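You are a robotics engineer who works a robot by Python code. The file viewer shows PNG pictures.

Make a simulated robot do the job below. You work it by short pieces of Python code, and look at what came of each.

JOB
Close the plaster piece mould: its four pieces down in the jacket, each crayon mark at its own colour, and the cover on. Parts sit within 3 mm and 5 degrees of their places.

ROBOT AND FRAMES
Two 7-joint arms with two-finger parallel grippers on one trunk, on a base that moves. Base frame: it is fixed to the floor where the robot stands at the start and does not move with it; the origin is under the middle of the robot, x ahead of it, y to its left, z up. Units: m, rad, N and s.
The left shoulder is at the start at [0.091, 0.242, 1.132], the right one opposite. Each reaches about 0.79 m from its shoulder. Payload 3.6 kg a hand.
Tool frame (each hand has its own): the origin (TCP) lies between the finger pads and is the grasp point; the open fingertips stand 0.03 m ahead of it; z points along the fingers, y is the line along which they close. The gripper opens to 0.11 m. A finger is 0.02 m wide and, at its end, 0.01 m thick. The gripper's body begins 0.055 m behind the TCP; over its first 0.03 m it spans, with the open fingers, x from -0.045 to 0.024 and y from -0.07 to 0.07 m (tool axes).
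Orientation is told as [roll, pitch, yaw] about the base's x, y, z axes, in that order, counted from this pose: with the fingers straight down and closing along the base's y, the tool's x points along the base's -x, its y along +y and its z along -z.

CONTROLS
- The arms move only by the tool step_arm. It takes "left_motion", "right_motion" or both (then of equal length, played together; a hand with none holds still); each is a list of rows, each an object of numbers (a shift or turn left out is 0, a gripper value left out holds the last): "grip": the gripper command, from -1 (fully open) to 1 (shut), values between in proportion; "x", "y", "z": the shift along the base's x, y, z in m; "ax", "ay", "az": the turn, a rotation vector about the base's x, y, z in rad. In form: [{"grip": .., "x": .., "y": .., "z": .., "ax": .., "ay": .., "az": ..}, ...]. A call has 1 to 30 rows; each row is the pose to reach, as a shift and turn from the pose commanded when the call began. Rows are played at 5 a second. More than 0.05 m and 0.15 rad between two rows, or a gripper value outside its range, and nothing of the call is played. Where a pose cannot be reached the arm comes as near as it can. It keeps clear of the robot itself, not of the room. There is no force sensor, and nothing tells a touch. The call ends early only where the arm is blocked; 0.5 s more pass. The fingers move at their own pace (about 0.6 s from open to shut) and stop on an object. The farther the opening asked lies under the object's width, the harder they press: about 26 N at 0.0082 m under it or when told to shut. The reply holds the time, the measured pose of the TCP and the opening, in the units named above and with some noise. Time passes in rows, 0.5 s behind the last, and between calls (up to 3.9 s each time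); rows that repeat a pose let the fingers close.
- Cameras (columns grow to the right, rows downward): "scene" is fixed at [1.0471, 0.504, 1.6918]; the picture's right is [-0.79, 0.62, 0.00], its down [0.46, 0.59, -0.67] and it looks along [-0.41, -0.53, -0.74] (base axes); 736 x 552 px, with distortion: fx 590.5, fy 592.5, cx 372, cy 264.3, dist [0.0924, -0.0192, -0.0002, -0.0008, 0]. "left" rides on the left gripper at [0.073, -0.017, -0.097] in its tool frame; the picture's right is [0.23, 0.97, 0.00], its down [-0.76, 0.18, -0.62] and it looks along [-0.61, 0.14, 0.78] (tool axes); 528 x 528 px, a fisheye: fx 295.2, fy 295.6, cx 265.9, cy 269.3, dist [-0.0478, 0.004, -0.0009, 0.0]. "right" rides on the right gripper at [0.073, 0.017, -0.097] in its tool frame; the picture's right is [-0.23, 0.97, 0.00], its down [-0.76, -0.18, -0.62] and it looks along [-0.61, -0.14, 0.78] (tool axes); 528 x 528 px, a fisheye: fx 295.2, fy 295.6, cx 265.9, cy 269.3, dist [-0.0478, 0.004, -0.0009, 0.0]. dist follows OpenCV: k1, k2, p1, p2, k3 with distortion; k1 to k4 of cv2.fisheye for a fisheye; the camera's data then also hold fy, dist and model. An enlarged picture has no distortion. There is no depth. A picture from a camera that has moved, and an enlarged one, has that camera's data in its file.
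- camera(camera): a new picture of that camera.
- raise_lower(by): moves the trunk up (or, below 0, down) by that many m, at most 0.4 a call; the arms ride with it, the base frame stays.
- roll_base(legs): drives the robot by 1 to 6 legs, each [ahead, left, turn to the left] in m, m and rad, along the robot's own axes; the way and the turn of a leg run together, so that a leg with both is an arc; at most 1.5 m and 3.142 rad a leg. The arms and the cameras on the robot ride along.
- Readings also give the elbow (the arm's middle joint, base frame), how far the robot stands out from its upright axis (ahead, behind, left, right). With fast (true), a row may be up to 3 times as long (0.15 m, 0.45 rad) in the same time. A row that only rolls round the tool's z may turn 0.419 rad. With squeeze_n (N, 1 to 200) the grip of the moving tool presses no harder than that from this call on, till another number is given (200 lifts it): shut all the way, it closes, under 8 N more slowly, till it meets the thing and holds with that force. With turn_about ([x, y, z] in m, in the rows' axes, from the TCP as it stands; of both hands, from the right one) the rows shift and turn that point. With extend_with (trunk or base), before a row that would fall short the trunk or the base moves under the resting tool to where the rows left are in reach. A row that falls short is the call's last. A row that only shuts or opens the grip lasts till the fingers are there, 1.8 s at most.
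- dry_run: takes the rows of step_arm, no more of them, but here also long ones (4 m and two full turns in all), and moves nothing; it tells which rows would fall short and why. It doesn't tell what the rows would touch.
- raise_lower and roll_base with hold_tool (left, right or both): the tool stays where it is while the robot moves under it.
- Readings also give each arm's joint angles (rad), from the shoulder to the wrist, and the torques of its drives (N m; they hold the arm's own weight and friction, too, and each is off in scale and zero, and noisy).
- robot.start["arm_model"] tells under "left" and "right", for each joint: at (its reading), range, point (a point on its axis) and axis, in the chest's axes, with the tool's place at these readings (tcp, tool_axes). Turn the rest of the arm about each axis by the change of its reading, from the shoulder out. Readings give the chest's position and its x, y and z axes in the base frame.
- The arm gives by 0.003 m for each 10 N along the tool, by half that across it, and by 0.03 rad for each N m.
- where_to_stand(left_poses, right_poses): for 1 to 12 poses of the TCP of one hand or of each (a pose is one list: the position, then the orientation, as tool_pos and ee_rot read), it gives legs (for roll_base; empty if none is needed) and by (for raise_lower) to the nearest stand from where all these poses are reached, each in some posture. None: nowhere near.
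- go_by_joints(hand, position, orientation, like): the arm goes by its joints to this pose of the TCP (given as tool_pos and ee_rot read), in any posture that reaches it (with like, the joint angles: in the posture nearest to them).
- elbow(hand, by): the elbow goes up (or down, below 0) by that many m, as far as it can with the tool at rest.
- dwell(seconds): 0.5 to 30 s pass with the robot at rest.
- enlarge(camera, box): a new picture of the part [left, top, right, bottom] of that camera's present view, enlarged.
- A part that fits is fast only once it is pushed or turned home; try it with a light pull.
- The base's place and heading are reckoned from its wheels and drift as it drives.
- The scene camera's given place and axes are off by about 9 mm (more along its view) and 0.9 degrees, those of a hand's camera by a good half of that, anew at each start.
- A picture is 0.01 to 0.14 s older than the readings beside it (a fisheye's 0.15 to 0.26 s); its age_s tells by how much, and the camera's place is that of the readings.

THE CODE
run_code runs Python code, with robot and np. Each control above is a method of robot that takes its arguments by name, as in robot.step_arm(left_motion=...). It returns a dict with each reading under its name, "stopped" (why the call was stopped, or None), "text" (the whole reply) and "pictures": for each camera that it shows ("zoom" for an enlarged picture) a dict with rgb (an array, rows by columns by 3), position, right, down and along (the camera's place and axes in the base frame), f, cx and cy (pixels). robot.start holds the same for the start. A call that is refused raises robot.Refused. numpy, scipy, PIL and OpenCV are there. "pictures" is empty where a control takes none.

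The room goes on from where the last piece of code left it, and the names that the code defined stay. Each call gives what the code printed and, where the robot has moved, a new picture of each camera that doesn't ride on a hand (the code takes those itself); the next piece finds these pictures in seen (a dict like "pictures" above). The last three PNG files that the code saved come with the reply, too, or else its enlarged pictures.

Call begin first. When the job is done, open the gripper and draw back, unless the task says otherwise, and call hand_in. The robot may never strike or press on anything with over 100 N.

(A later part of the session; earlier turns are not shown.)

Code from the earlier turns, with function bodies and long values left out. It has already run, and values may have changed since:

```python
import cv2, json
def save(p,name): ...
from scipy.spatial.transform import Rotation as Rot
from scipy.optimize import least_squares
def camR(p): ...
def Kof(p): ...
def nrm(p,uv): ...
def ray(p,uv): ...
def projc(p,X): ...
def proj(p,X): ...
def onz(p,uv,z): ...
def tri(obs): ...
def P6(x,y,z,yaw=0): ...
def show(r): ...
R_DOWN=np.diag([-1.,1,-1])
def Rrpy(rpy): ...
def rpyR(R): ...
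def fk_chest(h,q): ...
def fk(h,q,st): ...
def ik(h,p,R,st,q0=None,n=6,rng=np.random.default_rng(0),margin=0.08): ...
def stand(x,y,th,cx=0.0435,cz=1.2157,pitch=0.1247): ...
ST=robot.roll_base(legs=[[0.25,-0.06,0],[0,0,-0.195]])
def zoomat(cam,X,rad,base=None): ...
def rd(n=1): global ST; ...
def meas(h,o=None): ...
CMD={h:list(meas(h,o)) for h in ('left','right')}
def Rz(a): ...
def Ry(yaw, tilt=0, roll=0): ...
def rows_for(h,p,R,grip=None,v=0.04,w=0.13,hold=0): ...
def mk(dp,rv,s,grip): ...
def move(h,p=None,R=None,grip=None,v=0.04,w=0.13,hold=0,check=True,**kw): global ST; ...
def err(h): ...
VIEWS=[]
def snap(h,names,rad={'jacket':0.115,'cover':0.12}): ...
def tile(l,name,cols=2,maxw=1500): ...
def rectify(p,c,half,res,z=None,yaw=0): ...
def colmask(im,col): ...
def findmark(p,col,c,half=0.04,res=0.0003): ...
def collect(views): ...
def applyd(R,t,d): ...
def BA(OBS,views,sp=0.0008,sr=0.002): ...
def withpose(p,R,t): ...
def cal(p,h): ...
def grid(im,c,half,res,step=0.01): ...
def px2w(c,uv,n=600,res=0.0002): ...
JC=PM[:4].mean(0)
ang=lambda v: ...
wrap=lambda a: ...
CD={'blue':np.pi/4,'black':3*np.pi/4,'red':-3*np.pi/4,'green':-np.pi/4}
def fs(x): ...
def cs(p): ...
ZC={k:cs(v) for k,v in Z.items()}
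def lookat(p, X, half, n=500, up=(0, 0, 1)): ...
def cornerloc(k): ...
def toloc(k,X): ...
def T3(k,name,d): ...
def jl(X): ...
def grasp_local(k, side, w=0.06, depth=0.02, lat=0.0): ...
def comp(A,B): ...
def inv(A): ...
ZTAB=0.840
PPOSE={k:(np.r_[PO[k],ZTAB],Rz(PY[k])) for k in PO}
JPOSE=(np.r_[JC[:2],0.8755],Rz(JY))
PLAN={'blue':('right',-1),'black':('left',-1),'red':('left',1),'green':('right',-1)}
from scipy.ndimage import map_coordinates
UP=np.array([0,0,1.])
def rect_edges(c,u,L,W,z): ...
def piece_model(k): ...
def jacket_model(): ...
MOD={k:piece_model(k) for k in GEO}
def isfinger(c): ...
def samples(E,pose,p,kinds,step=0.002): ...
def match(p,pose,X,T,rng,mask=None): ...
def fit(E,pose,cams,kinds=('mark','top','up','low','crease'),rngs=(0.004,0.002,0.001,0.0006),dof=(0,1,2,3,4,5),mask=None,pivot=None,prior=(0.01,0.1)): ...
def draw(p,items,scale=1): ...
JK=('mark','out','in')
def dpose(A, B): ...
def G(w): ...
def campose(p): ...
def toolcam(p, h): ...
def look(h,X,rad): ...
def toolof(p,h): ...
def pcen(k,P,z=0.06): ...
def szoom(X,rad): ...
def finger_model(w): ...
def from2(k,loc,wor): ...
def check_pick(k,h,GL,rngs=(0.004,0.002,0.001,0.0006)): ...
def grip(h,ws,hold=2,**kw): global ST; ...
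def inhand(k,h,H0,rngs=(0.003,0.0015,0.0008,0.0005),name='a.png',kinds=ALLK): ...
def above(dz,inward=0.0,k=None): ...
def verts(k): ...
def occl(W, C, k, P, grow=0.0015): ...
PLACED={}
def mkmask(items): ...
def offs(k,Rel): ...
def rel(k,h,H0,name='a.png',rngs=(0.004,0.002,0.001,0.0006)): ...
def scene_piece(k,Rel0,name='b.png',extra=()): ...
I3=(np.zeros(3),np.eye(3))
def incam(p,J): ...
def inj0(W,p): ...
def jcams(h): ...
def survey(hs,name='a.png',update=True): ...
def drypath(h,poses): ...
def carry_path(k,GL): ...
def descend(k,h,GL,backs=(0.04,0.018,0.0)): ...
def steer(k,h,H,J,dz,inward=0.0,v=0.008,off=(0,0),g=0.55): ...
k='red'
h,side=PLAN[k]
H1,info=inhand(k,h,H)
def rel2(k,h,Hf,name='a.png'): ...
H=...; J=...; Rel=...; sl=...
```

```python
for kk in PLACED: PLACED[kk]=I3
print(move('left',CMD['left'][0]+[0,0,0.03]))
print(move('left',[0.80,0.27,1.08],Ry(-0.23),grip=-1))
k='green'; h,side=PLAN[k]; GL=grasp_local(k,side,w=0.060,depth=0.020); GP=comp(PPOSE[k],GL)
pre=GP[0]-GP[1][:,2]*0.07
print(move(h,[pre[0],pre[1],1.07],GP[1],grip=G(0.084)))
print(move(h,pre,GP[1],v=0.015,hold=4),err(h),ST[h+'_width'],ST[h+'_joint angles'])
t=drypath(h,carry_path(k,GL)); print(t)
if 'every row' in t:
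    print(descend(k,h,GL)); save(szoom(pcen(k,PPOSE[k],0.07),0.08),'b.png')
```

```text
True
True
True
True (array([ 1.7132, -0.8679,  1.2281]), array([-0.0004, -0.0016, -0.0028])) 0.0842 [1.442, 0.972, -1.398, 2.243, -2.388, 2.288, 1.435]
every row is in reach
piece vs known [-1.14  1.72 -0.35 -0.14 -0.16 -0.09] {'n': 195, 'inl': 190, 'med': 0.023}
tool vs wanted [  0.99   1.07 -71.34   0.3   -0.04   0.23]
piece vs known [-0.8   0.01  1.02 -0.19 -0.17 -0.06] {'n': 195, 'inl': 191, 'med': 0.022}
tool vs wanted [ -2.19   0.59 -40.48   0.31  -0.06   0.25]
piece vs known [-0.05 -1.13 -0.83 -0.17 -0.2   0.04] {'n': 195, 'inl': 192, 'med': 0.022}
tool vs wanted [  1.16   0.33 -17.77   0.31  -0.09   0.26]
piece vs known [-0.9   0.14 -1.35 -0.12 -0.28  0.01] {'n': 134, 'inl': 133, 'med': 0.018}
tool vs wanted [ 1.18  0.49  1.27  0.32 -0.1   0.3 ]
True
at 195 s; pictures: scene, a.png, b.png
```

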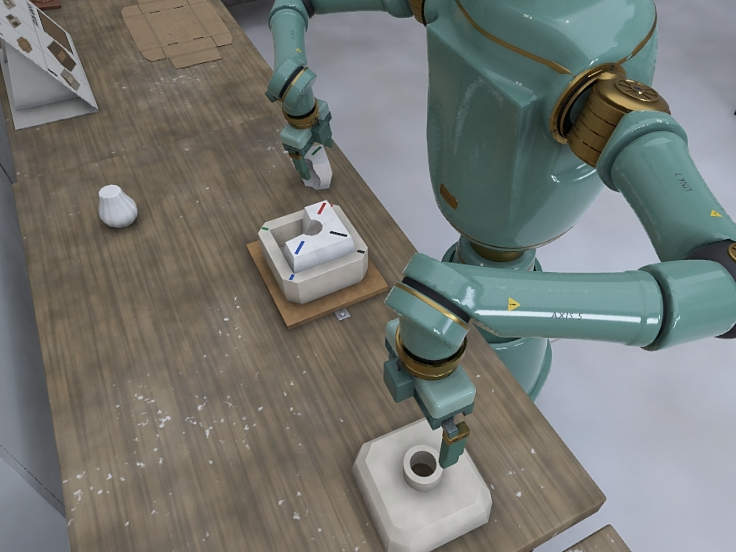

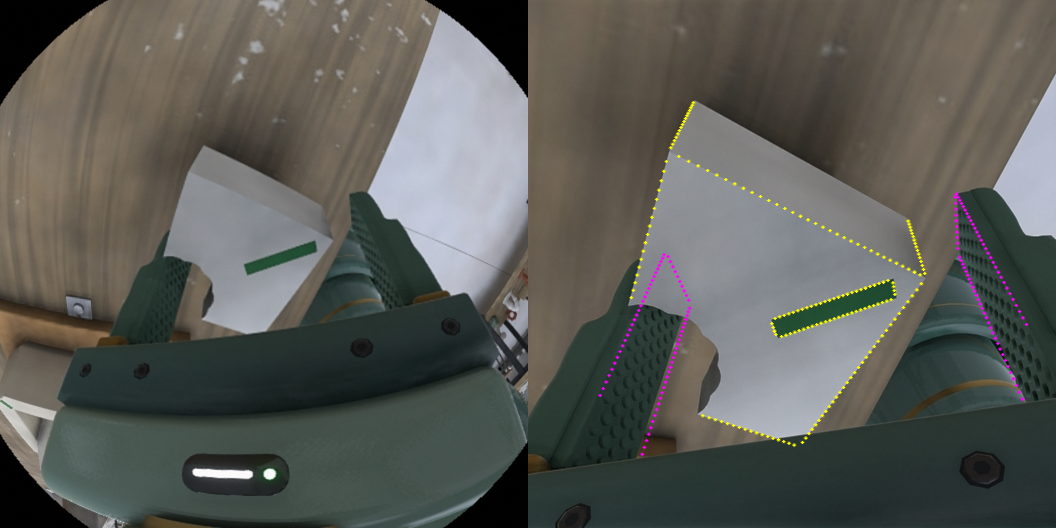

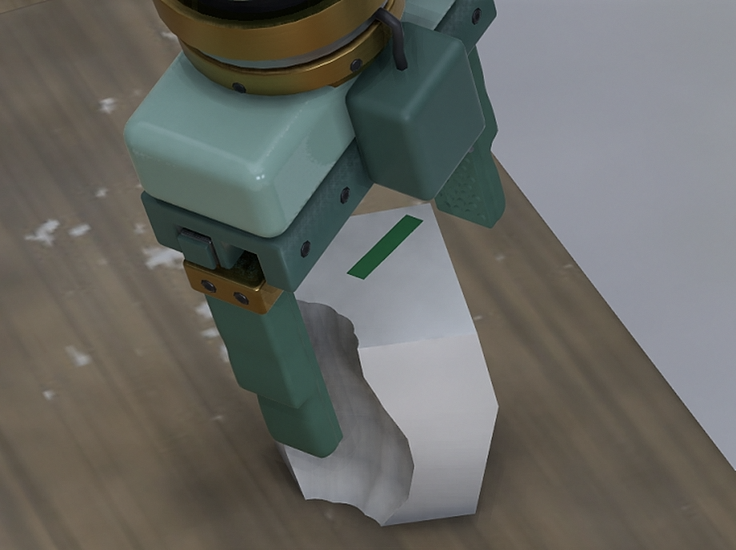

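```python
P,T,info=check_pick(k,h,GL); assert info['inl']>100 and np.abs(dpose(T,comp(P,GL))[:3]).max()<3
print(grip(h,[0.075,0.068,0.063,0.059,0.055,0.051,0.04,0.0]),err(h))
H,info=inhand(k,h,inv(GL),name=None); print('grasp vs plan',dpose(inv(H),GL),info)
assert info['inl']>90 and abs(dpose(inv(H),GL)).max()<6
print(move(h,CMD[h][0]+[0,0,0.02],v=0.007,hold=3))
H1,info=inhand(k,h,H); print('slip',dpose(inv(H1),inv(H)),info,ST[h+'_width'])
```

```text
piece vs known [-0.92  0.14 -1.35 -0.12 -0.28  0.01] {'n': 133, 'inl': 133, 'med': 0.018}
tool vs wanted [ 1.18  0.49  1.27  0.32 -0.1   0.3 ]
0.0584 (array([ 0.9917, -0.5759,  0.8048]), array([-0.001 ,  0.0025, -0.0028]))
grasp vs plan [ 0.69  0.57  1.48 -0.12  0.17 -0.33] {'n': 129, 'inl': 127, 'med': 0.019}
True
slip [ 0.01  0.01  0.02  0.02 -0.05  0.01] {'n': 116, 'inl': 116, 'med': 0.021} 0.0584
at 199 s; pictures: scene, a.png
```

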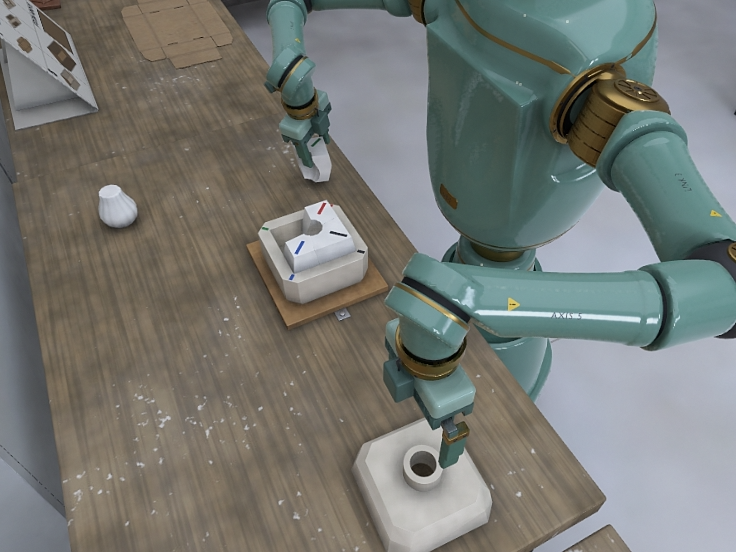

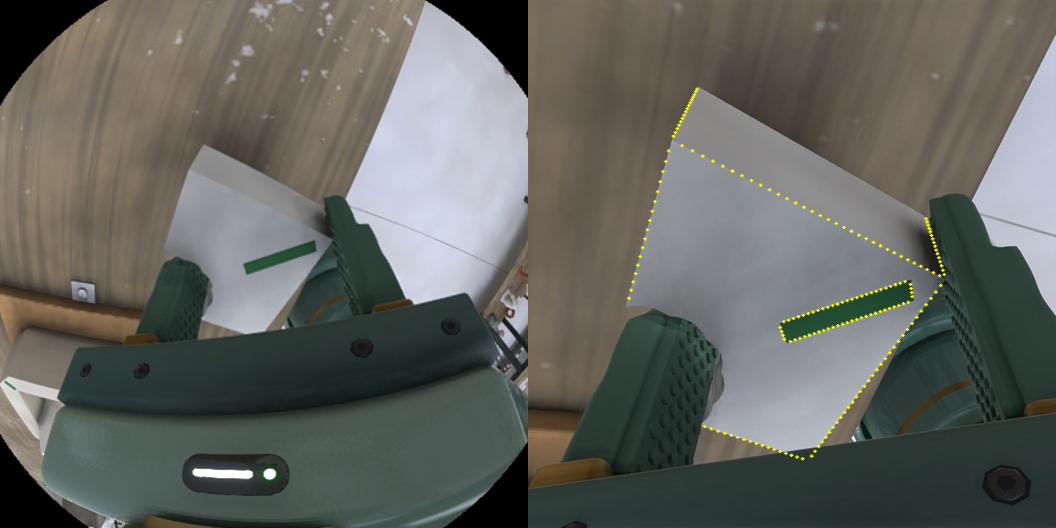

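```python
def match(p,pose,X,T,rng,mask=None):
    t,R=pose; W=X@R.T+t; uv=proj(p,W); uv2=proj(p,W+0.0005*T@R.T); tg=uv2-uv; tg/=np.linalg.norm(tg,axis=1)[:,None]+1e-12; nn=np.c_[-tg[:,1],tg[:,0]]
    pxm=np.linalg.norm(proj(p,W+1e-4*camR(p)[:,0])-uv,axis=1).mean()/1e-4
    r=int(max(3,np.ceil(rng*pxm)))+3; s=np.arange(-r,r+0.01,0.5)
    if 'sm' not in p: p['sm']=cv2.GaussianBlur(p['rgb'].astype(np.float32),(0,0),0.8)
    H,Wd=p['rgb'].shape[:2]; prof=0
    for o in (-1.5,0,1.5):
        Q=uv[:,None,:]+nn[:,None,:]*s[None,:,None]+o*tg[:,None,:]
        prof=prof+np.stack([map_coordinates(p['sm'][...,c],[Q[...,1],Q[...,0]],order=1,mode='nearest') for c in range(3)],-1)/3
    g=np.linalg.norm(prof[:,4:]-prof[:,:-4],axis=-1); ss=s[2:-2]
    gw=np.minimum(g,60)**0.5*g**0.15*np.exp(-0.5*(ss/(r*0.9))**2); pk=np.zeros_like(g,bool); pk[:,1:-1]=(g[:,1:-1]>=g[:,2:])&(g[:,1:-1]>g[:,:-2])
    j=np.argmax(gw*pk,1); j=np.clip(j,1,g.shape[1]-2); I=np.arange(len(j))
    a,b,c=g[I,j-1],g[I,j],g[I,j+1]; off=ss[j]+0.5*np.clip(0.5*(a-c)/(a-2*b+c-1e-9),-1,1)
    c1=prof[I,np.clip(j+2-7,0,len(s)-1)]; c2=prof[I,np.clip(j+2+7,0,len(s)-1)]
    ok=(b>9)&pk[I,j]&(uv[:,0]>4)&(uv[:,0]<Wd-5)&(uv[:,1]>4)&(uv[:,1]<H-5)&~isfinger(c1)&~isfinger(c2)&(np.maximum(c1.min(1),c2.min(1))>75)&(((W-p['position'])@camR(p))[:,2]>0.01)
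    if mask is not None: ok&=mask(W,p)
    return X[ok],(uv+nn*off[:,None])[ok],nn[ok],pxm
print(move(h,CMD[h][0]+[0,0,0.125],v=0.02,hold=2))
H2,info=inhand(k,h,H1,name=None); print('slip',dpose(inv(H2),inv(H1)),info); H1=H2
TP=comp(comp(JPOSE,(np.array([0,0,0.105]),np.eye(3))),inv(H1))
print(move(h,TP[0],TP[1],v=0.025,w=0.1,hold=4),err(h),ST[h+'_joint angles'])
Rel,H,J,T,sl=rel2(k,h,H1); scene_piece(k,Rel)
```

```text
True
slip [-0.02  0.01  0.07 -0.02 -0.01 -0.06] {'n': 137, 'inl': 135, 'med': 0.042}
True (array([0.2409, 0.8375, 0.8304]), array([ 0.0049,  0.0024, -0.0058])) [1.864, 0.276, -1.651, 1.742, -2.292, 2.039, -0.014]
foot [ -0.1   1.1 107.2] top [  0.3   1.1 107.2] rot [-0.03  0.34 -0.24] | mark shift [ 0.21  0.29 -0.31] {'n': 60, 'inl': 60, 'med': 0.035} | J [-0.63  0.72 -0.02  0.3  -0.04  0.03] {'n': 711, 'inl': 544, 'med': 0.113}
scene jacket [0.15 0.61 0.   0.   0.   0.  ] {'n': 460, 'inl': 351, 'med': 0.12}
at 205 s; pictures: scene, a.png, b.png
```

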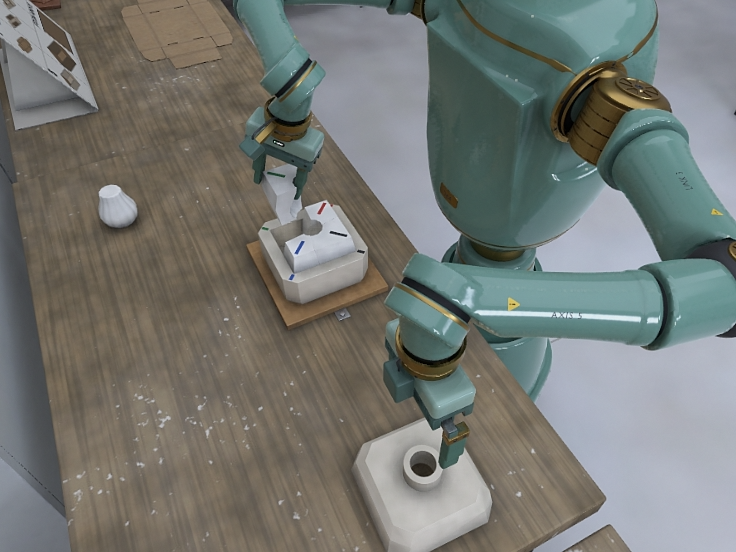

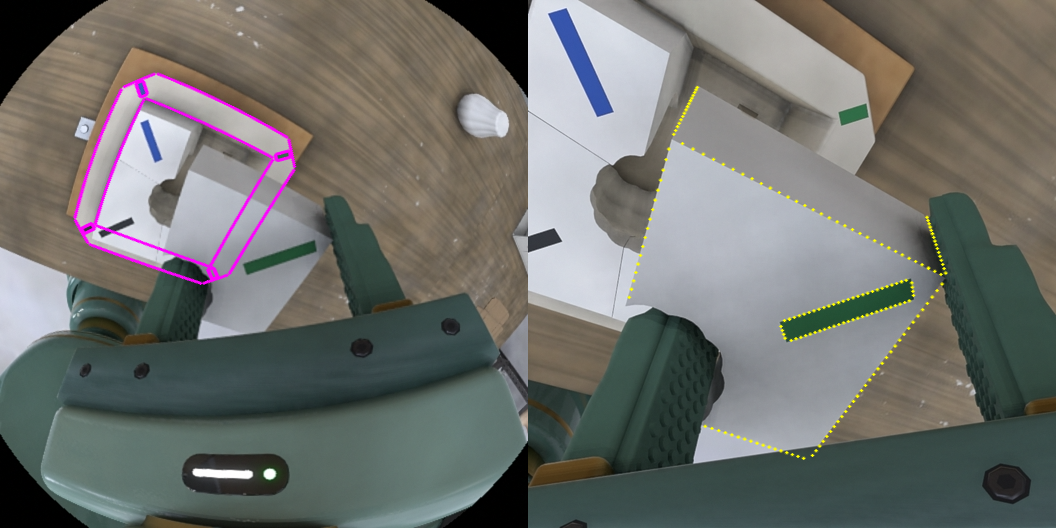

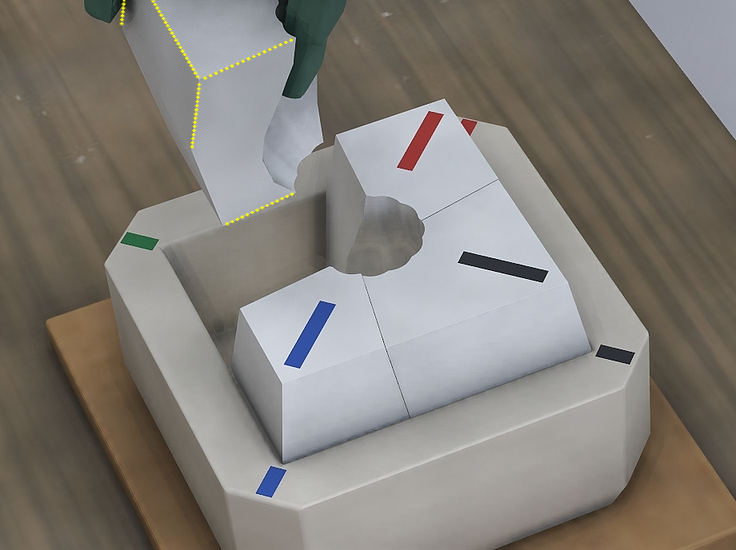

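```python
for dz in (0.065,0.038,0.018,0.0075):
    assert steer(k,h,H,J,dz,0,g=0.7)
    Rel,H,J,T,sl=rel2(k,h,H1)
    if sl>1.5: print('slipped'); break
scene_piece(k,Rel); print(ST[h+'_joint torques'],err(h),ST[h+'_joint angles'])
```

```text
foot [-0.8 -0.4 65.6] top [-0.8  0.1 65.6] rot [-0.33 -0.02  0.16] | mark shift [ 0.2  0.3 -0.3] {'n': 60, 'inl': 60, 'med': 0.036} | J [-0.16 -0.8  -0.53  0.23 -0.06  0.17] {'n': 605, 'inl': 475, 'med': 0.136}
foot [-0.3 -0.4 38.4] top [-0.2  0.1 38.4] rot [-0.34  0.05  0.15] | mark shift [ 0.2   0.29 -0.29] {'n': 60, 'inl': 60, 'med': 0.035} | J [-0.73  0.89 -0.26  0.31 -0.14  0.1 ] {'n': 594, 'inl': 473, 'med': 0.118}
foot [ 0.   1.  17.5] top [-0.3  0.7 17.5] rot [ 0.21 -0.21  0.14] | mark shift [ 0.19  0.29 -0.29] {'n': 60, 'inl': 60, 'med': 0.033} | J [-0.37  0.49 -1.3   0.3  -0.14  0.15] {'n': 553, 'inl': 429, 'med': 0.103}
foot [ 1.1 -0.1  6.4] top [ 1.2 -0.5  6.4] rot [ 0.3   0.13 -0.17] | mark shift [ 0.19  0.3  -0.28] {'n': 60, 'inl': 60, 'med': 0.034} | J [ 0.03  0.06 -0.19  0.25 -0.07  0.07] {'n': 428, 'inl': 394, 'med': 0.079}
scene jacket [0.15 0.65 0.   0.   0.   0.  ] {'n': 383, 'inl': 274, 'med': 0.1}
[15.93, -0.37, 7.96, -0.26, -0.37, 0.04, 0.07] (array([-1.2305,  0.1275,  0.4959]), array([ 0.0028,  0.0004, -0.0012])) [1.669, 0.271, -1.744, 1.73, -2.417, 1.874, 0.103]
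at 212 s; pictures: scene, a.png, b.png
```

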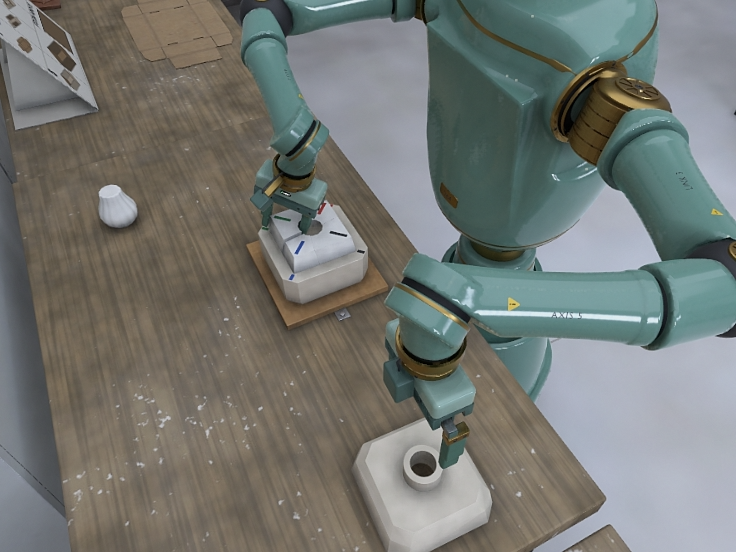

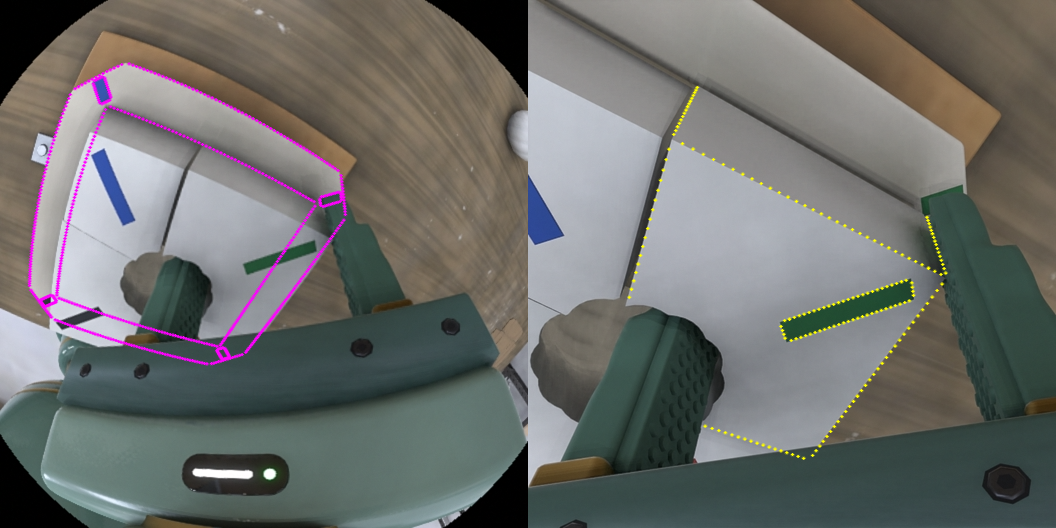

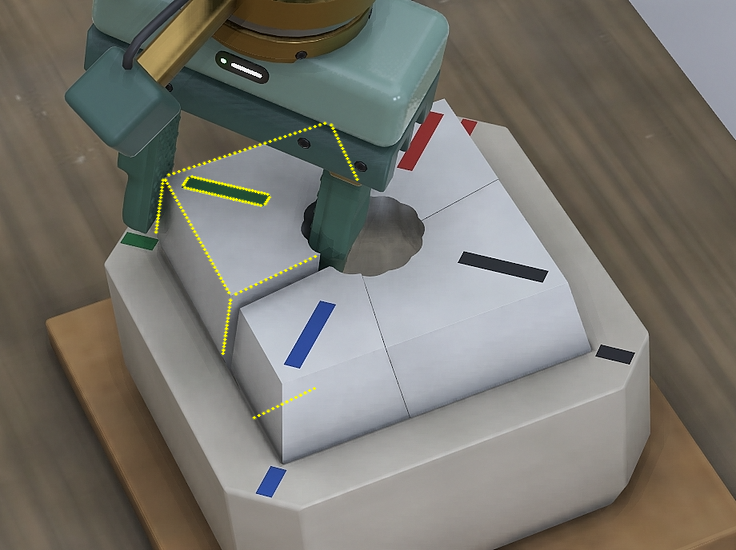

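```python
for dz in (0.0028,-0.0008):
    assert steer(k,h,H,J,dz,0,v=0.003,g=0.6)
    Rel,H,J,T,sl=rel2(k,h,H1); print(ST[h+'_joint torques'],err(h))
    if sl>1.5: print('slipped'); break
save(szoom(JC+[0,0,0.01],0.1),'b.png')
```

```text
foot [ 0.  -0.   2.6] top [ 0.2 -0.4  2.6] rot [ 0.24  0.11 -0.2 ] | mark shift [ 0.19  0.29 -0.28] {'n': 60, 'inl': 60, 'med': 0.034} | J [-0.43  0.37 -0.08  0.29 -0.12  0.07] {'n': 424, 'inl': 405, 'med': 0.082}
[16.28, 0.22, 8.09, -0.21, -0.29, 0.13, 0.01] (array([0.8386, 0.6652, 0.3234]), array([ 0.0061,  0.0011, -0.0029]))
foot [-0.  -0.5  0.6] top [-0.2 -0.3  0.6] rot [-0.16 -0.12 -0.04] | mark shift [ 0.19  0.3  -0.28] {'n': 60, 'inl': 60, 'med': 0.036} | J [-0.36 -0.31  0.11  0.29 -0.09  0.11] {'n': 422, 'inl': 397, 'med': 0.085}
[14.28, 0.0, 6.99, 0.04, 0.07, 0.3, 0.06] (array([-0.5113, -0.1564,  1.4916]), array([ 0.0027,  0.0001, -0.001 ]))
at 214 s; pictures: scene, a.png, b.png
```

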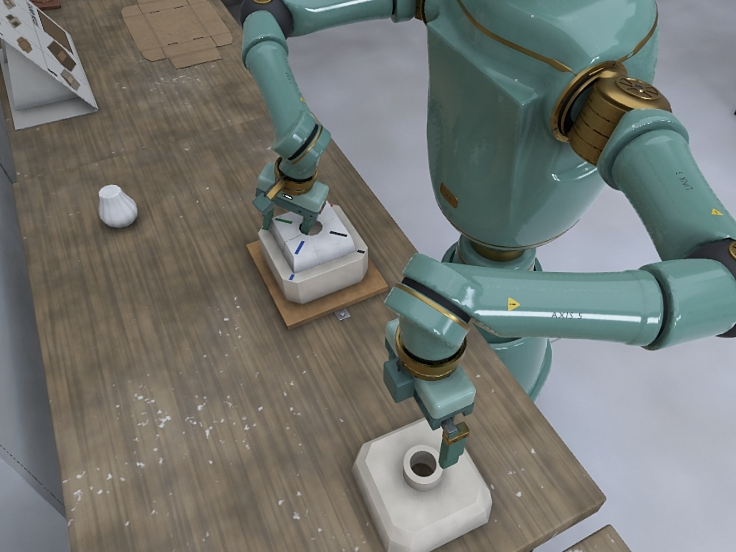

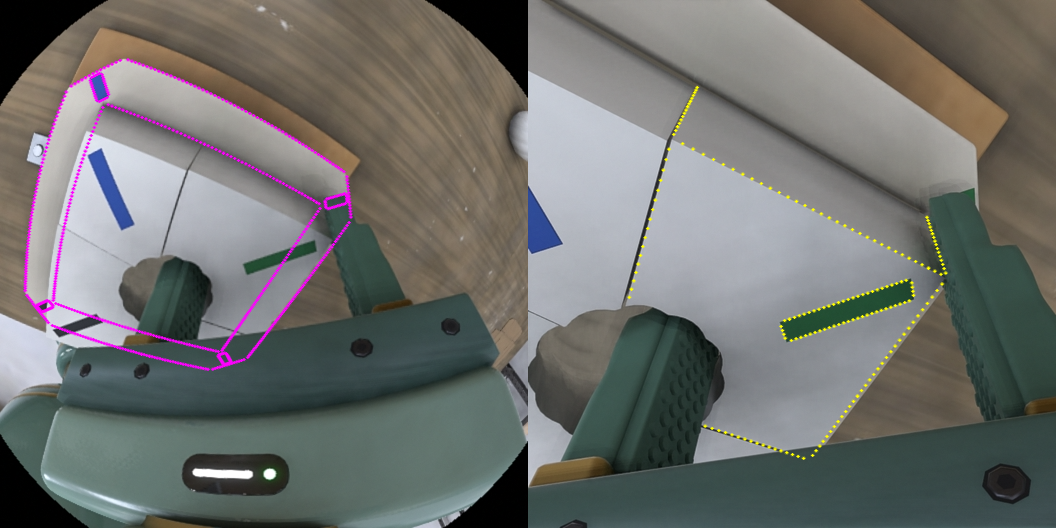

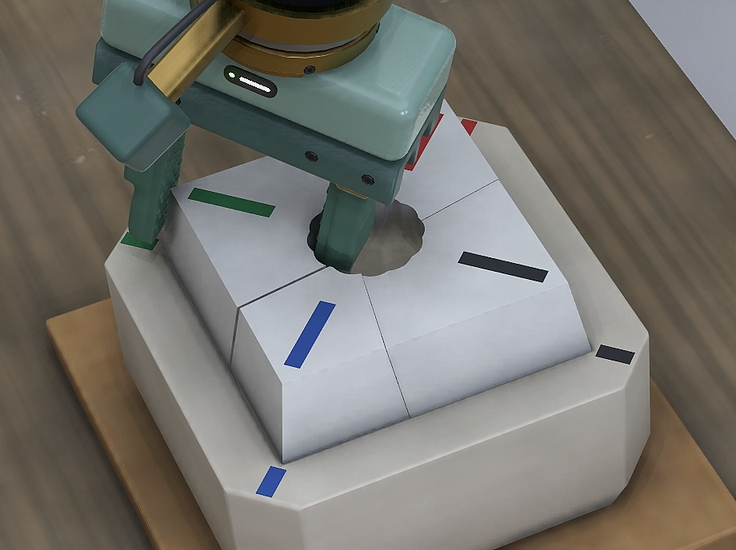

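```python
print(grip(h,[0.051,0.056,0.060,0.064,0.068,0.071]))
print(move(h,CMD[h][0]-CMD[h][1][:,2]*0.06,v=0.01))
print(move(h,CMD[h][0]+[0,0,0.03],v=0.02))
PLACED[k]=I3
print(move(h,[0.665,-0.185,1.08],Ry(-1.77),grip=-1,hold=4))
out=survey([h,'scene'],update=False); save(szoom(JC+[0,0,0.01],0.1),'b.png')
```

```text
0.0706
True
True
True
right jacket [-0.56 -0.31  0.93  0.02 -0.02 -0.  ] {'n': 938, 'inl': 688, 'med': 0.115}
scene jacket [ 0.18  0.77  0.    0.    0.   -0.02] {'n': 394, 'inl': 279, 'med': 0.11}
blue foot [-1.4  0.7  0.2] top [-0.5 -0.4  0.2] rot [ 0.81  0.71 -0.08] {'n': 554, 'inl': 458, 'med': 0.08}
black foot [-0.2 -0.6  0.6] top [ 0.6 -0.2  0.6] rot [-0.27  0.61 -0.04] {'n': 572, 'inl': 497, 'med': 0.059}
red foot [1.1 1.6 0.5] top [0.1 0.8 0.5] rot [ 0.54 -0.73  0.03] {'n': 433, 'inl': 393, 'med': 0.083}
green foot [-0.4  0.7  0.4] top [-0.2  0.2  0.4] rot [ 0.34  0.12 -0.11] {'n': 523, 'inl': 477, 'med': 0.048}
at 221 s; pictures: scene, a.png, b.png
```

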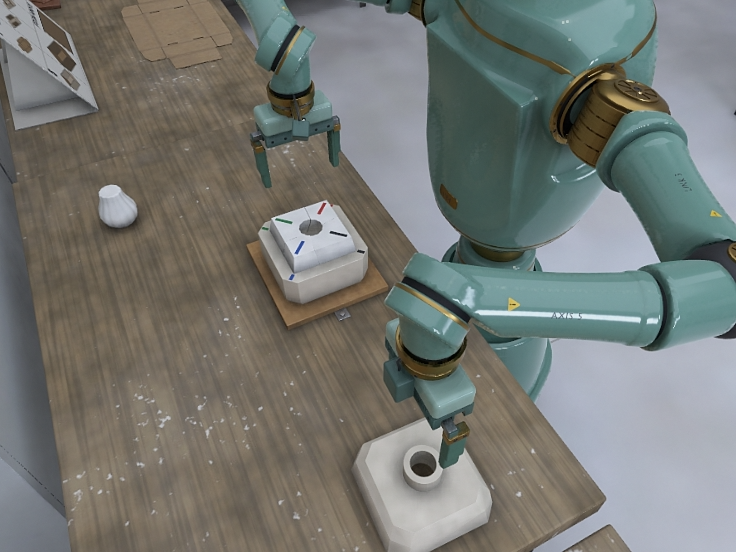

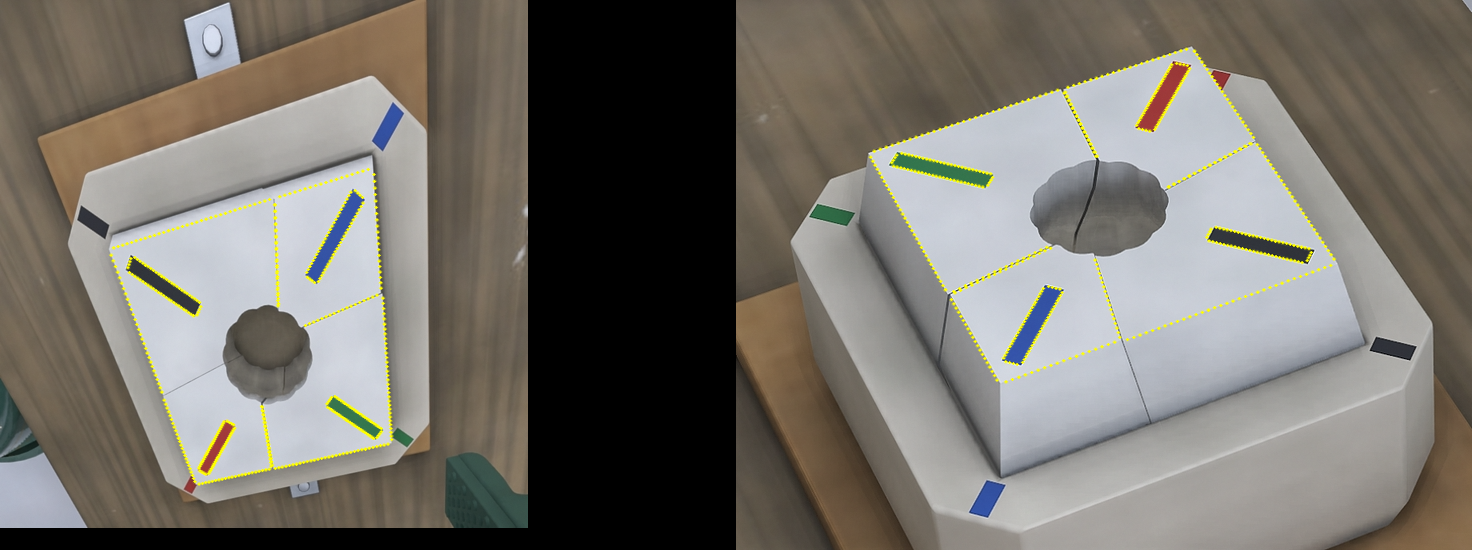

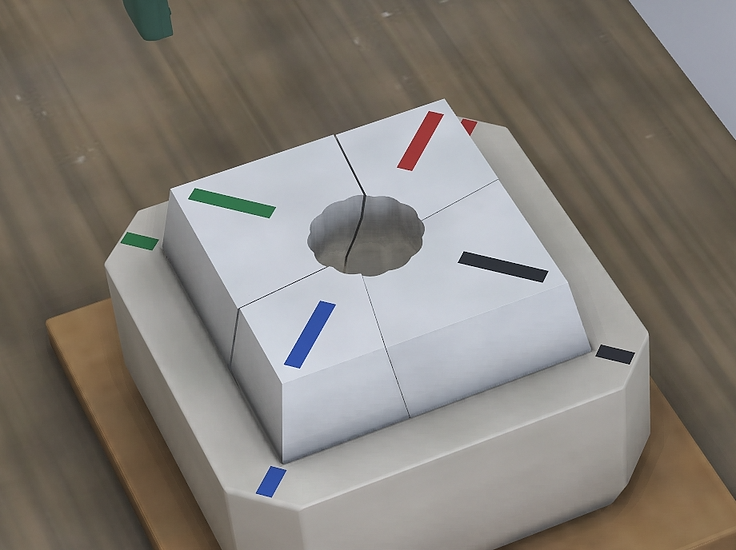

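```python
def octa(a,b,z): return [np.array(p+(z,)) for p in ((a,-b),(a,b),(b,a),(-b,a),(-a,b),(-a,-b),(-b,-a),(b,-a))]
def cover_model(x):
    a0,b0,a1,b1,z1,a2,b2,z2,ro,ri,z3=x; E=[]
    O0,O1,O2=octa(a0,b0,0.),octa(a1,b1,z1),octa(a2,b2,z2)
    def nr(p,q,r):
        n=np.cross(q-p,r-p); n/=np.linalg.norm(n); return n if n[:2]@(p+q)[:2]>0 else -n
    NL=[nr(O0[i],O0[(i+1)%8],O1[i]) for i in range(8)]; NU=[nr(O1[i],O1[(i+1)%8],O2[i]) for i in range(8)]
    for i in range(8):
        j=(i+1)%8
        E+=[(O0[i],O0[j],[NL[i]],'bot'),(O1[i],O1[j],[NL[i],NU[i]],'crease'),(O2[i],O2[j],[UP,NU[i]],'top'),(O0[i],O1[i],[NL[i],NL[i-1]],'crease'),(O1[i],O2[i],[NU[i],NU[i-1]],'crease')]
    t=np.linspace(0,2*np.pi,33)
    for r in (ro,ri):
        for i in range(32): E.append((np.array([r*np.cos(t[i]),r*np.sin(t[i]),z3]),np.array([r*np.cos(t[i+1]),r*np.sin(t[i+1]),z3]),[UP],'mark'))
    return E
cx0=np.array([81.8,61.0,76.1,55.0,32.4,65.7,45.4,47,27.5,18.5,71.6])/1000
MOD['cover']=cover_model(cx0); CK=('mark','top','crease','bot')
CP=(np.array([0.7874,0.275,ZTAB]),Rz(np.radians(-13.3)))
b,z=look('left',CP[0]+[0,0,0.04],0.11)
cams=[VIEWS[i]['cz']['cover'] for i in (0,15,16,17)]+[ZC['cover'],z]
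CP1,info=fit(MOD['cover'],CP,cams,kinds=CK,dof=(0,1,5),rngs=(0.002,0.001,0.0006)); print(dpose(CP1,CP),info)
for c in cams:
    P,i2=fit(MOD['cover'],CP1,[c],kinds=CK,rngs=(0.002,0.001,0.0006)); print('  ',dpose(P,CP1),i2)
tile([draw(c,[(MOD['cover'],CP1,CK,(255,0,0))]) for c in (cams[3],cams[5],cams[4])],'a.png')
```

```text
[ 0.28  0.18  0.    0.    0.   -0.34] {'n': 3725, 'inl': 1201, 'med': 0.531}
   [-0.13  0.24  1.01  0.67 -0.18 -0.03] {'n': 564, 'inl': 297, 'med': 0.284}
   [ 0.97 -0.04 -0.02  0.46 -0.74 -0.18] {'n': 580, 'inl': 342, 'med': 0.164}
   [-0.25  0.2   0.67  0.1  -0.33 -0.08] {'n': 640, 'inl': 364, 'med': 0.17}
   [ 0.37  0.6   0.46  0.33 -0.04 -0.15] {'n': 663, 'inl': 407, 'med': 0.196}
   [-0.11 -0.07  0.06  0.52  0.38 -0.27] {'n': 705, 'inl': 484, 'med': 0.133}
   [-0.58  1.31  0.15  0.13 -0.26 -0.07] {'n': 581, 'inl': 344, 'med': 0.169}
at 221 s; pictures: a.png
```

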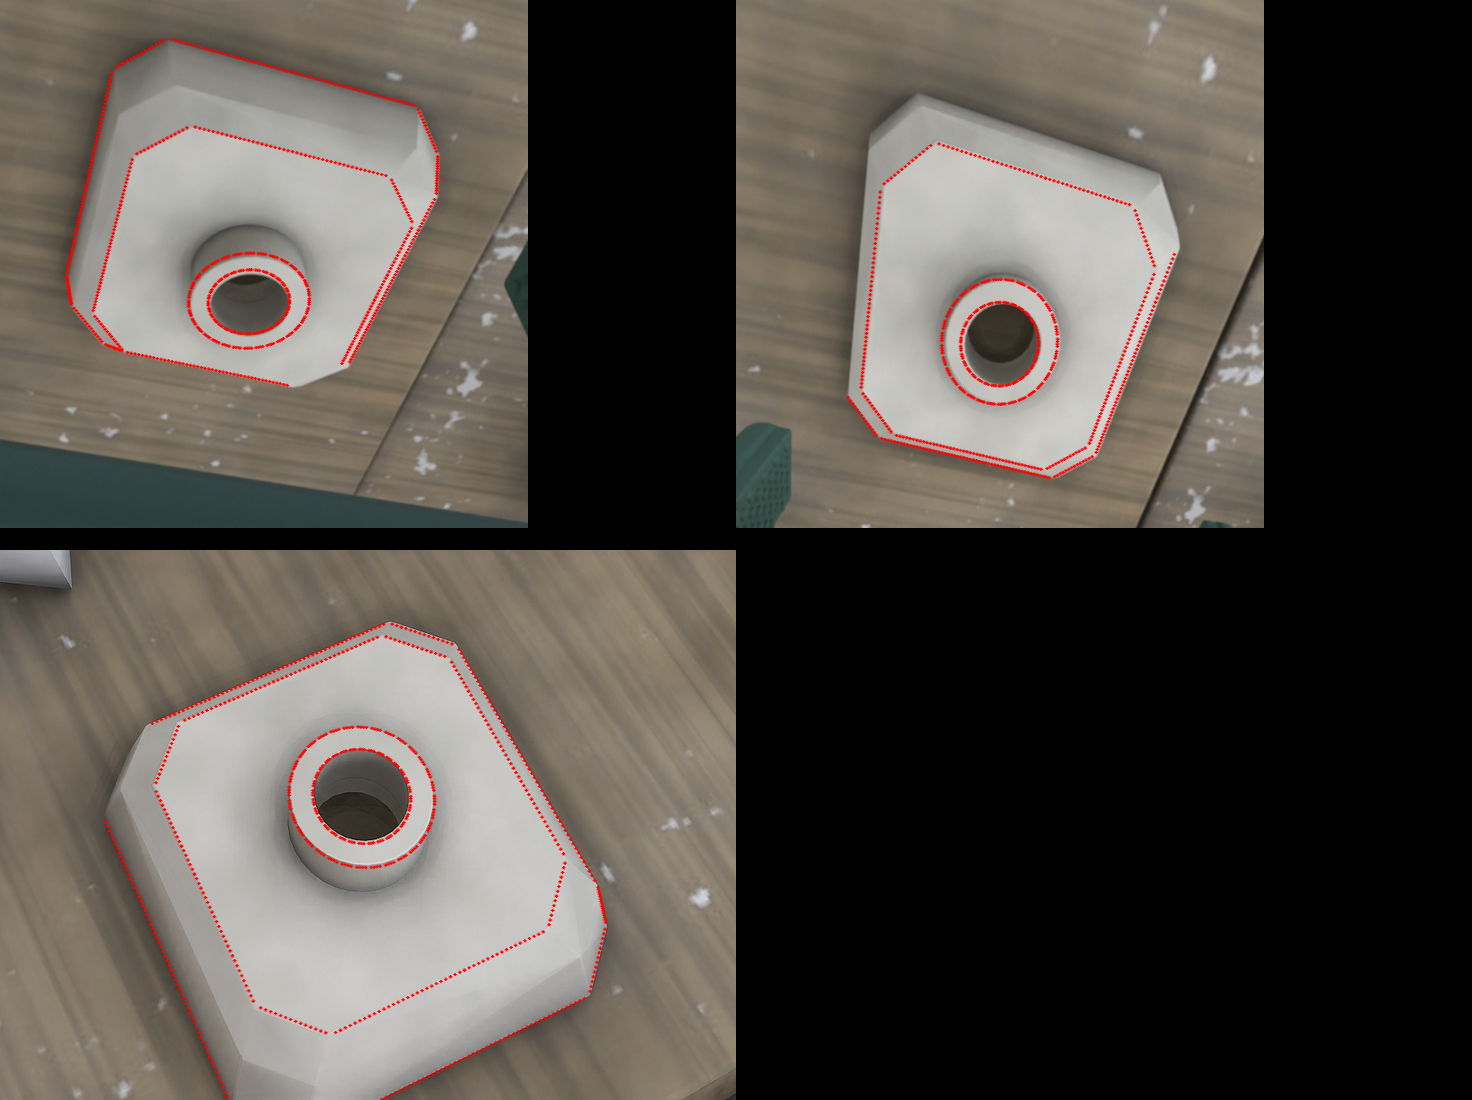

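```python
def shape_fit(x,poses,cams,rng):
    E=cover_model(x); M=[]
    for c,P in zip(cams,poses):
        ids=[];ss=[];qs=[];ns=[]
        for i,e in enumerate(E):
            X,T=samples([e],P,c,CK,step=0.004)
            if not len(X): continue
            Xm,q,nn,pxm=match(c,P,X,T,rng)
            for a,b_,n_ in zip(Xm,q,nn): ids.append(i); ss.append(np.linalg.norm(a-e[0])/np.linalg.norm(e[1]-e[0])); qs.append(b_); ns.append(n_/pxm)
        M.append((np.array(ids),np.array(ss),np.array(qs),np.array(ns)))
    def up(P,d): return P[0]+d[:3],Rot.from_rotvec(d[3:]).as_matrix()@P[1]
    def f(v):
        E=cover_model(x+v[:11]); A=np.array([e[0] for e in E]); B=np.array([e[1] for e in E]); r=[]
        for j,(c,P,(ids,ss,qs,ns)) in enumerate(zip(cams,poses,M)):
            t,R=up(P,v[11+6*j:17+6*j]); X=A[ids]+(B[ids]-A[ids])*ss[:,None]
            r.append(((proj(c,X@R.T+t)-qs)*ns).sum(1)/(rng*0.25))
            r.append(np.r_[(t-CP1[0])/0.0004,Rot.from_matrix(R@CP1[1].T).as_rotvec()/0.001])
        return np.concatenate(r+[(x+v[:11]-cx0)/0.0007])
    s=least_squares(f,np.zeros(11+6*len(cams)),loss='cauchy',x_scale=0.001,max_nfev=15)
    return x+s.x[:11],[up(P,s.x[11+6*j:17+6*j]) for j,P in enumerate(poses)]
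cx=cx0.copy(); poses=[CP1]*len(cams)
for rng in (0.002,0.001): cx,poses=shape_fit(cx,poses,cams,rng); print(cx*1000)
MOD['cover']=cover_model(cx)
for c in cams:
    P,i2=fit(MOD['cover'],CP1,[c],kinds=CK,rngs=(0.002,0.001,0.0006)); print('  ',dpose(P,CP1),i2)
```

```text
[81.7224 61.7803 76.0928 55.9612 32.7797 65.8401 45.856  46.5956 26.9258 17.846  72.5328]
[81.7455 61.7845 76.026  55.9452 32.8741 65.8692 45.7788 46.5575 26.9396 17.8544 72.5494]
   [-0.07  0.07  0.31  0.05 -0.   -0.06] {'n': 538, 'inl': 422, 'med': 0.08}
   [ 0.82 -0.15 -0.    0.12 -0.32 -0.16] {'n': 548, 'inl': 489, 'med': 0.065}
   [-0.34  0.29  0.65 -0.12 -0.04 -0.15] {'n': 608, 'inl': 500, 'med': 0.05}
   [ 0.56  0.61  0.24 -0.02  0.01 -0.07] {'n': 629, 'inl': 533, 'med': 0.071}
   [-0.09 -0.25 -0.35 -0.03  0.11 -0.16] {'n': 674, 'inl': 582, 'med': 0.066}
   [-0.66  1.26  0.07 -0.11  0.04 -0.07] {'n': 548, 'inl': 485, 'med': 0.058}
at 221 s; pictures: none, as the robot has not moved
```

```python
print(move('right',[0.69,-0.41,1.08],Ry(-0.9)))
print(move('right',[0.70,-0.42,1.02],Ry(-0.45),hold=2),ST['right_joint angles'])
h='left'; CGL=(np.array([0,0,0.080]),R_DOWN.copy()); GP=comp(CP1,CGL)
B=comp((JPOSE[0]+[0,0,0.046],JPOSE[1]),CGL)
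print(move(h,GP[0]+[0,0,0.07],GP[1],grip=G(0.084),v=0.02,hold=4),err(h))
print(drypath(h,[GP,(GP[0]+[0,0,0.15],GP[1]),(B[0]+[0,0,0.07],B[1]),B]))
def check_cover():
    b,z=look(h,CP1[0]+[0,0,0.05],0.1); b,z2=look(h,CP1[0]+[0,0,0.07],0.045)
    P,info=fit(MOD['cover'],CP1,[z,z2,b],kinds=CK); T=toolof(z,h)
    print('cover vs known',dpose(P,CP1),info,'tool vs wanted',dpose(T,comp(P,CGL)))
    tile([draw(b,[(MOD['cover'],P,CK,(255,0,0))]),draw(z2,[(MOD['cover'],P,CK,(255,0,0))])],'a.png'); return P,T,info
P,T,info=check_cover()
for bk in (0.035,0.012,0.0):
    if info['inl']<0.5*info['n'] or np.abs(dpose(P,CP1)[:3]).max()>4: print('MISMATCH'); break
    want=comp(P,CGL)[0]+[0,0,bk]; d=want-T[0]; d[:2]*=0.7
    assert move(h,CMD[h][0]+d,GP[1],v=0.01,hold=4)
    P,T,info=check_cover()
save(szoom(CP1[0]+[0,0,0.06],0.1),'b.png')
```

```text
True
True [1.948, 0.836, -1.902, 1.691, -1.932, 1.689, -2.588]
True (array([-1.6112,  0.1858, -0.5   ]), array([ 0.0002,  0.001 , -0.    ]))
every row is in reach
cover vs known [-1.32  0.59  0.2  -0.31  0.14  0.02] {'n': 1225, 'inl': 932, 'med': 0.161} tool vs wanted [  0.85  -0.8  -69.59  -0.28  -0.06   0.01]
cover vs known [ 0.78 -0.29  0.68 -0.06 -0.11 -0.04] {'n': 1124, 'inl': 848, 'med': 0.149} tool vs wanted [ -0.73   0.17 -35.44  -0.14   0.12  -0.08]
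cover vs known [ 0.31 -0.26  1.31 -0.03 -0.17 -0.13] {'n': 1037, 'inl': 805, 'med': 0.131} tool vs wanted [  0.72  -0.17 -11.3   -0.04   0.09  -0.05]
cover vs known [-0.98  0.15  0.01  0.   -0.06 -0.09] {'n': 1003, 'inl': 849, 'med': 0.128} tool vs wanted [ 1.16  0.04  0.04 -0.02  0.08 -0.07]
at 231 s; pictures: scene, a.png, b.png
```

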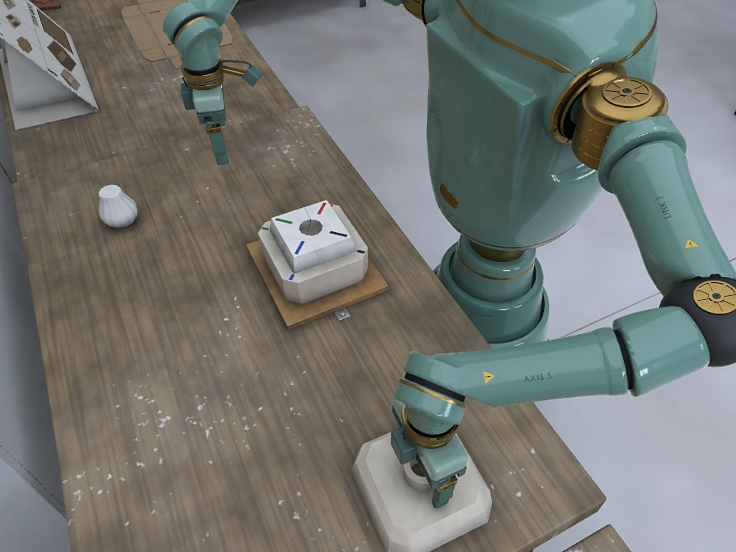

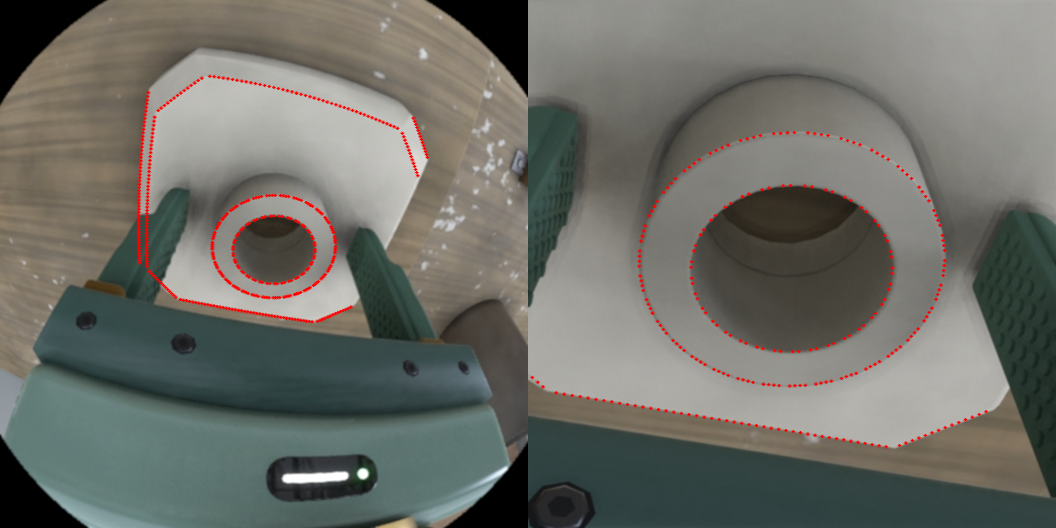

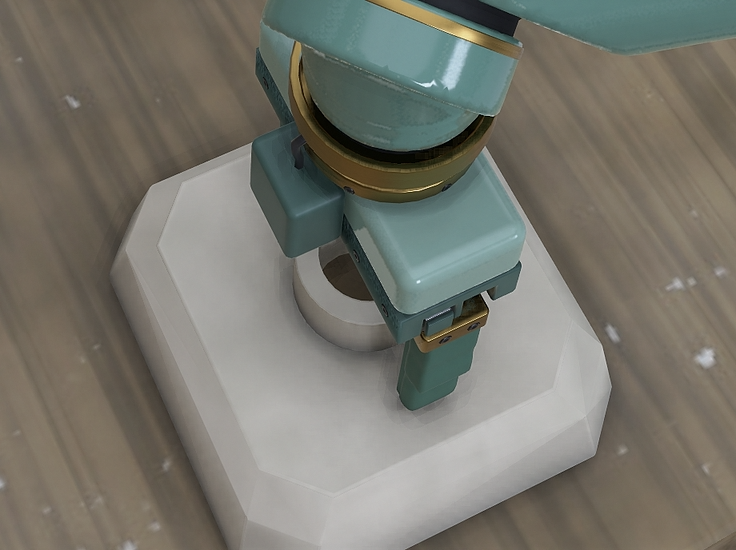

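```python
P,T,info=check_cover(); assert np.abs(dpose(T,comp(P,CGL))[:3]).max()<3
print(grip(h,[0.072,0.063,0.057,0.053,0.049,0.045,0.035,0.0]),err(h))
def inhand_cover(H0,name='a.png'):
    b=robot.camera(camera=h)['pictures'][h]; bt=toolcam(b,h)
    z=toolcam(zoomat(h,H0[0]+H0[1]@[0,0,0.05],0.1,bt),h); z2=toolcam(zoomat(h,H0[0]+H0[1]@[0,0,0.07],0.045,bt),h)
    H,info=fit(MOD['cover'],H0,[z,z2,bt],kinds=CK,rngs=(0.003,0.0015,0.0008,0.0005))
    if name: tile([draw(bt,[(MOD['cover'],H,CK,(255,0,0))]),draw(z2,[(MOD['cover'],H,CK,(255,0,0))])],name)
    return H,info
H,info=inhand_cover(inv(CGL),None); print('grasp vs plan',dpose(inv(H),CGL),info); print(ST['left_joint torques'])
print(move(h,CMD[h][0]+[0,0,0.015],v=0.005,hold=4),err(h),ST['left_joint torques'])
H1,info=inhand_cover(H); print('slip',dpose(inv(H1),inv(H)),info,ST[h+'_width'])
rd(3); H2,info=inhand_cover(H1); print('slip',dpose(inv(H2),inv(H1)),info,ST[h+'_width'])
```

```text
cover vs known [-0.98  0.15  0.02 -0.   -0.06 -0.09] {'n': 1002, 'inl': 853, 'med': 0.127} tool vs wanted [ 1.16  0.03  0.04 -0.02  0.08 -0.08]
0.0539 (array([-2.4996, -0.3474,  0.7324]), array([0.0002, 0.001 , 0.002 ]))
grasp vs plan [ 1.13  0.11 -0.52  0.07  0.11 -0.06] {'n': 942, 'inl': 839, 'med': 0.116}
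[7.91, 0.3, 6.89, -0.02, 0.39, 0.02, -0.37]
True (array([-0.8996, -0.0474,  0.1324]), array([0.0007, 0.0029, 0.002 ])) [11.04, -0.49, 10.12, 0.61, 0.25, 0.16, -0.02]
slip [-0.04 -0.   -0.03 -0.    0.06  0.02] {'n': 943, 'inl': 838, 'med': 0.117} 0.0539
slip [ 0.01  0.02  0.    0.01 -0.01 -0.01] {'n': 944, 'inl': 849, 'med': 0.117} 0.0539
at 237 s; pictures: scene, a.png
```

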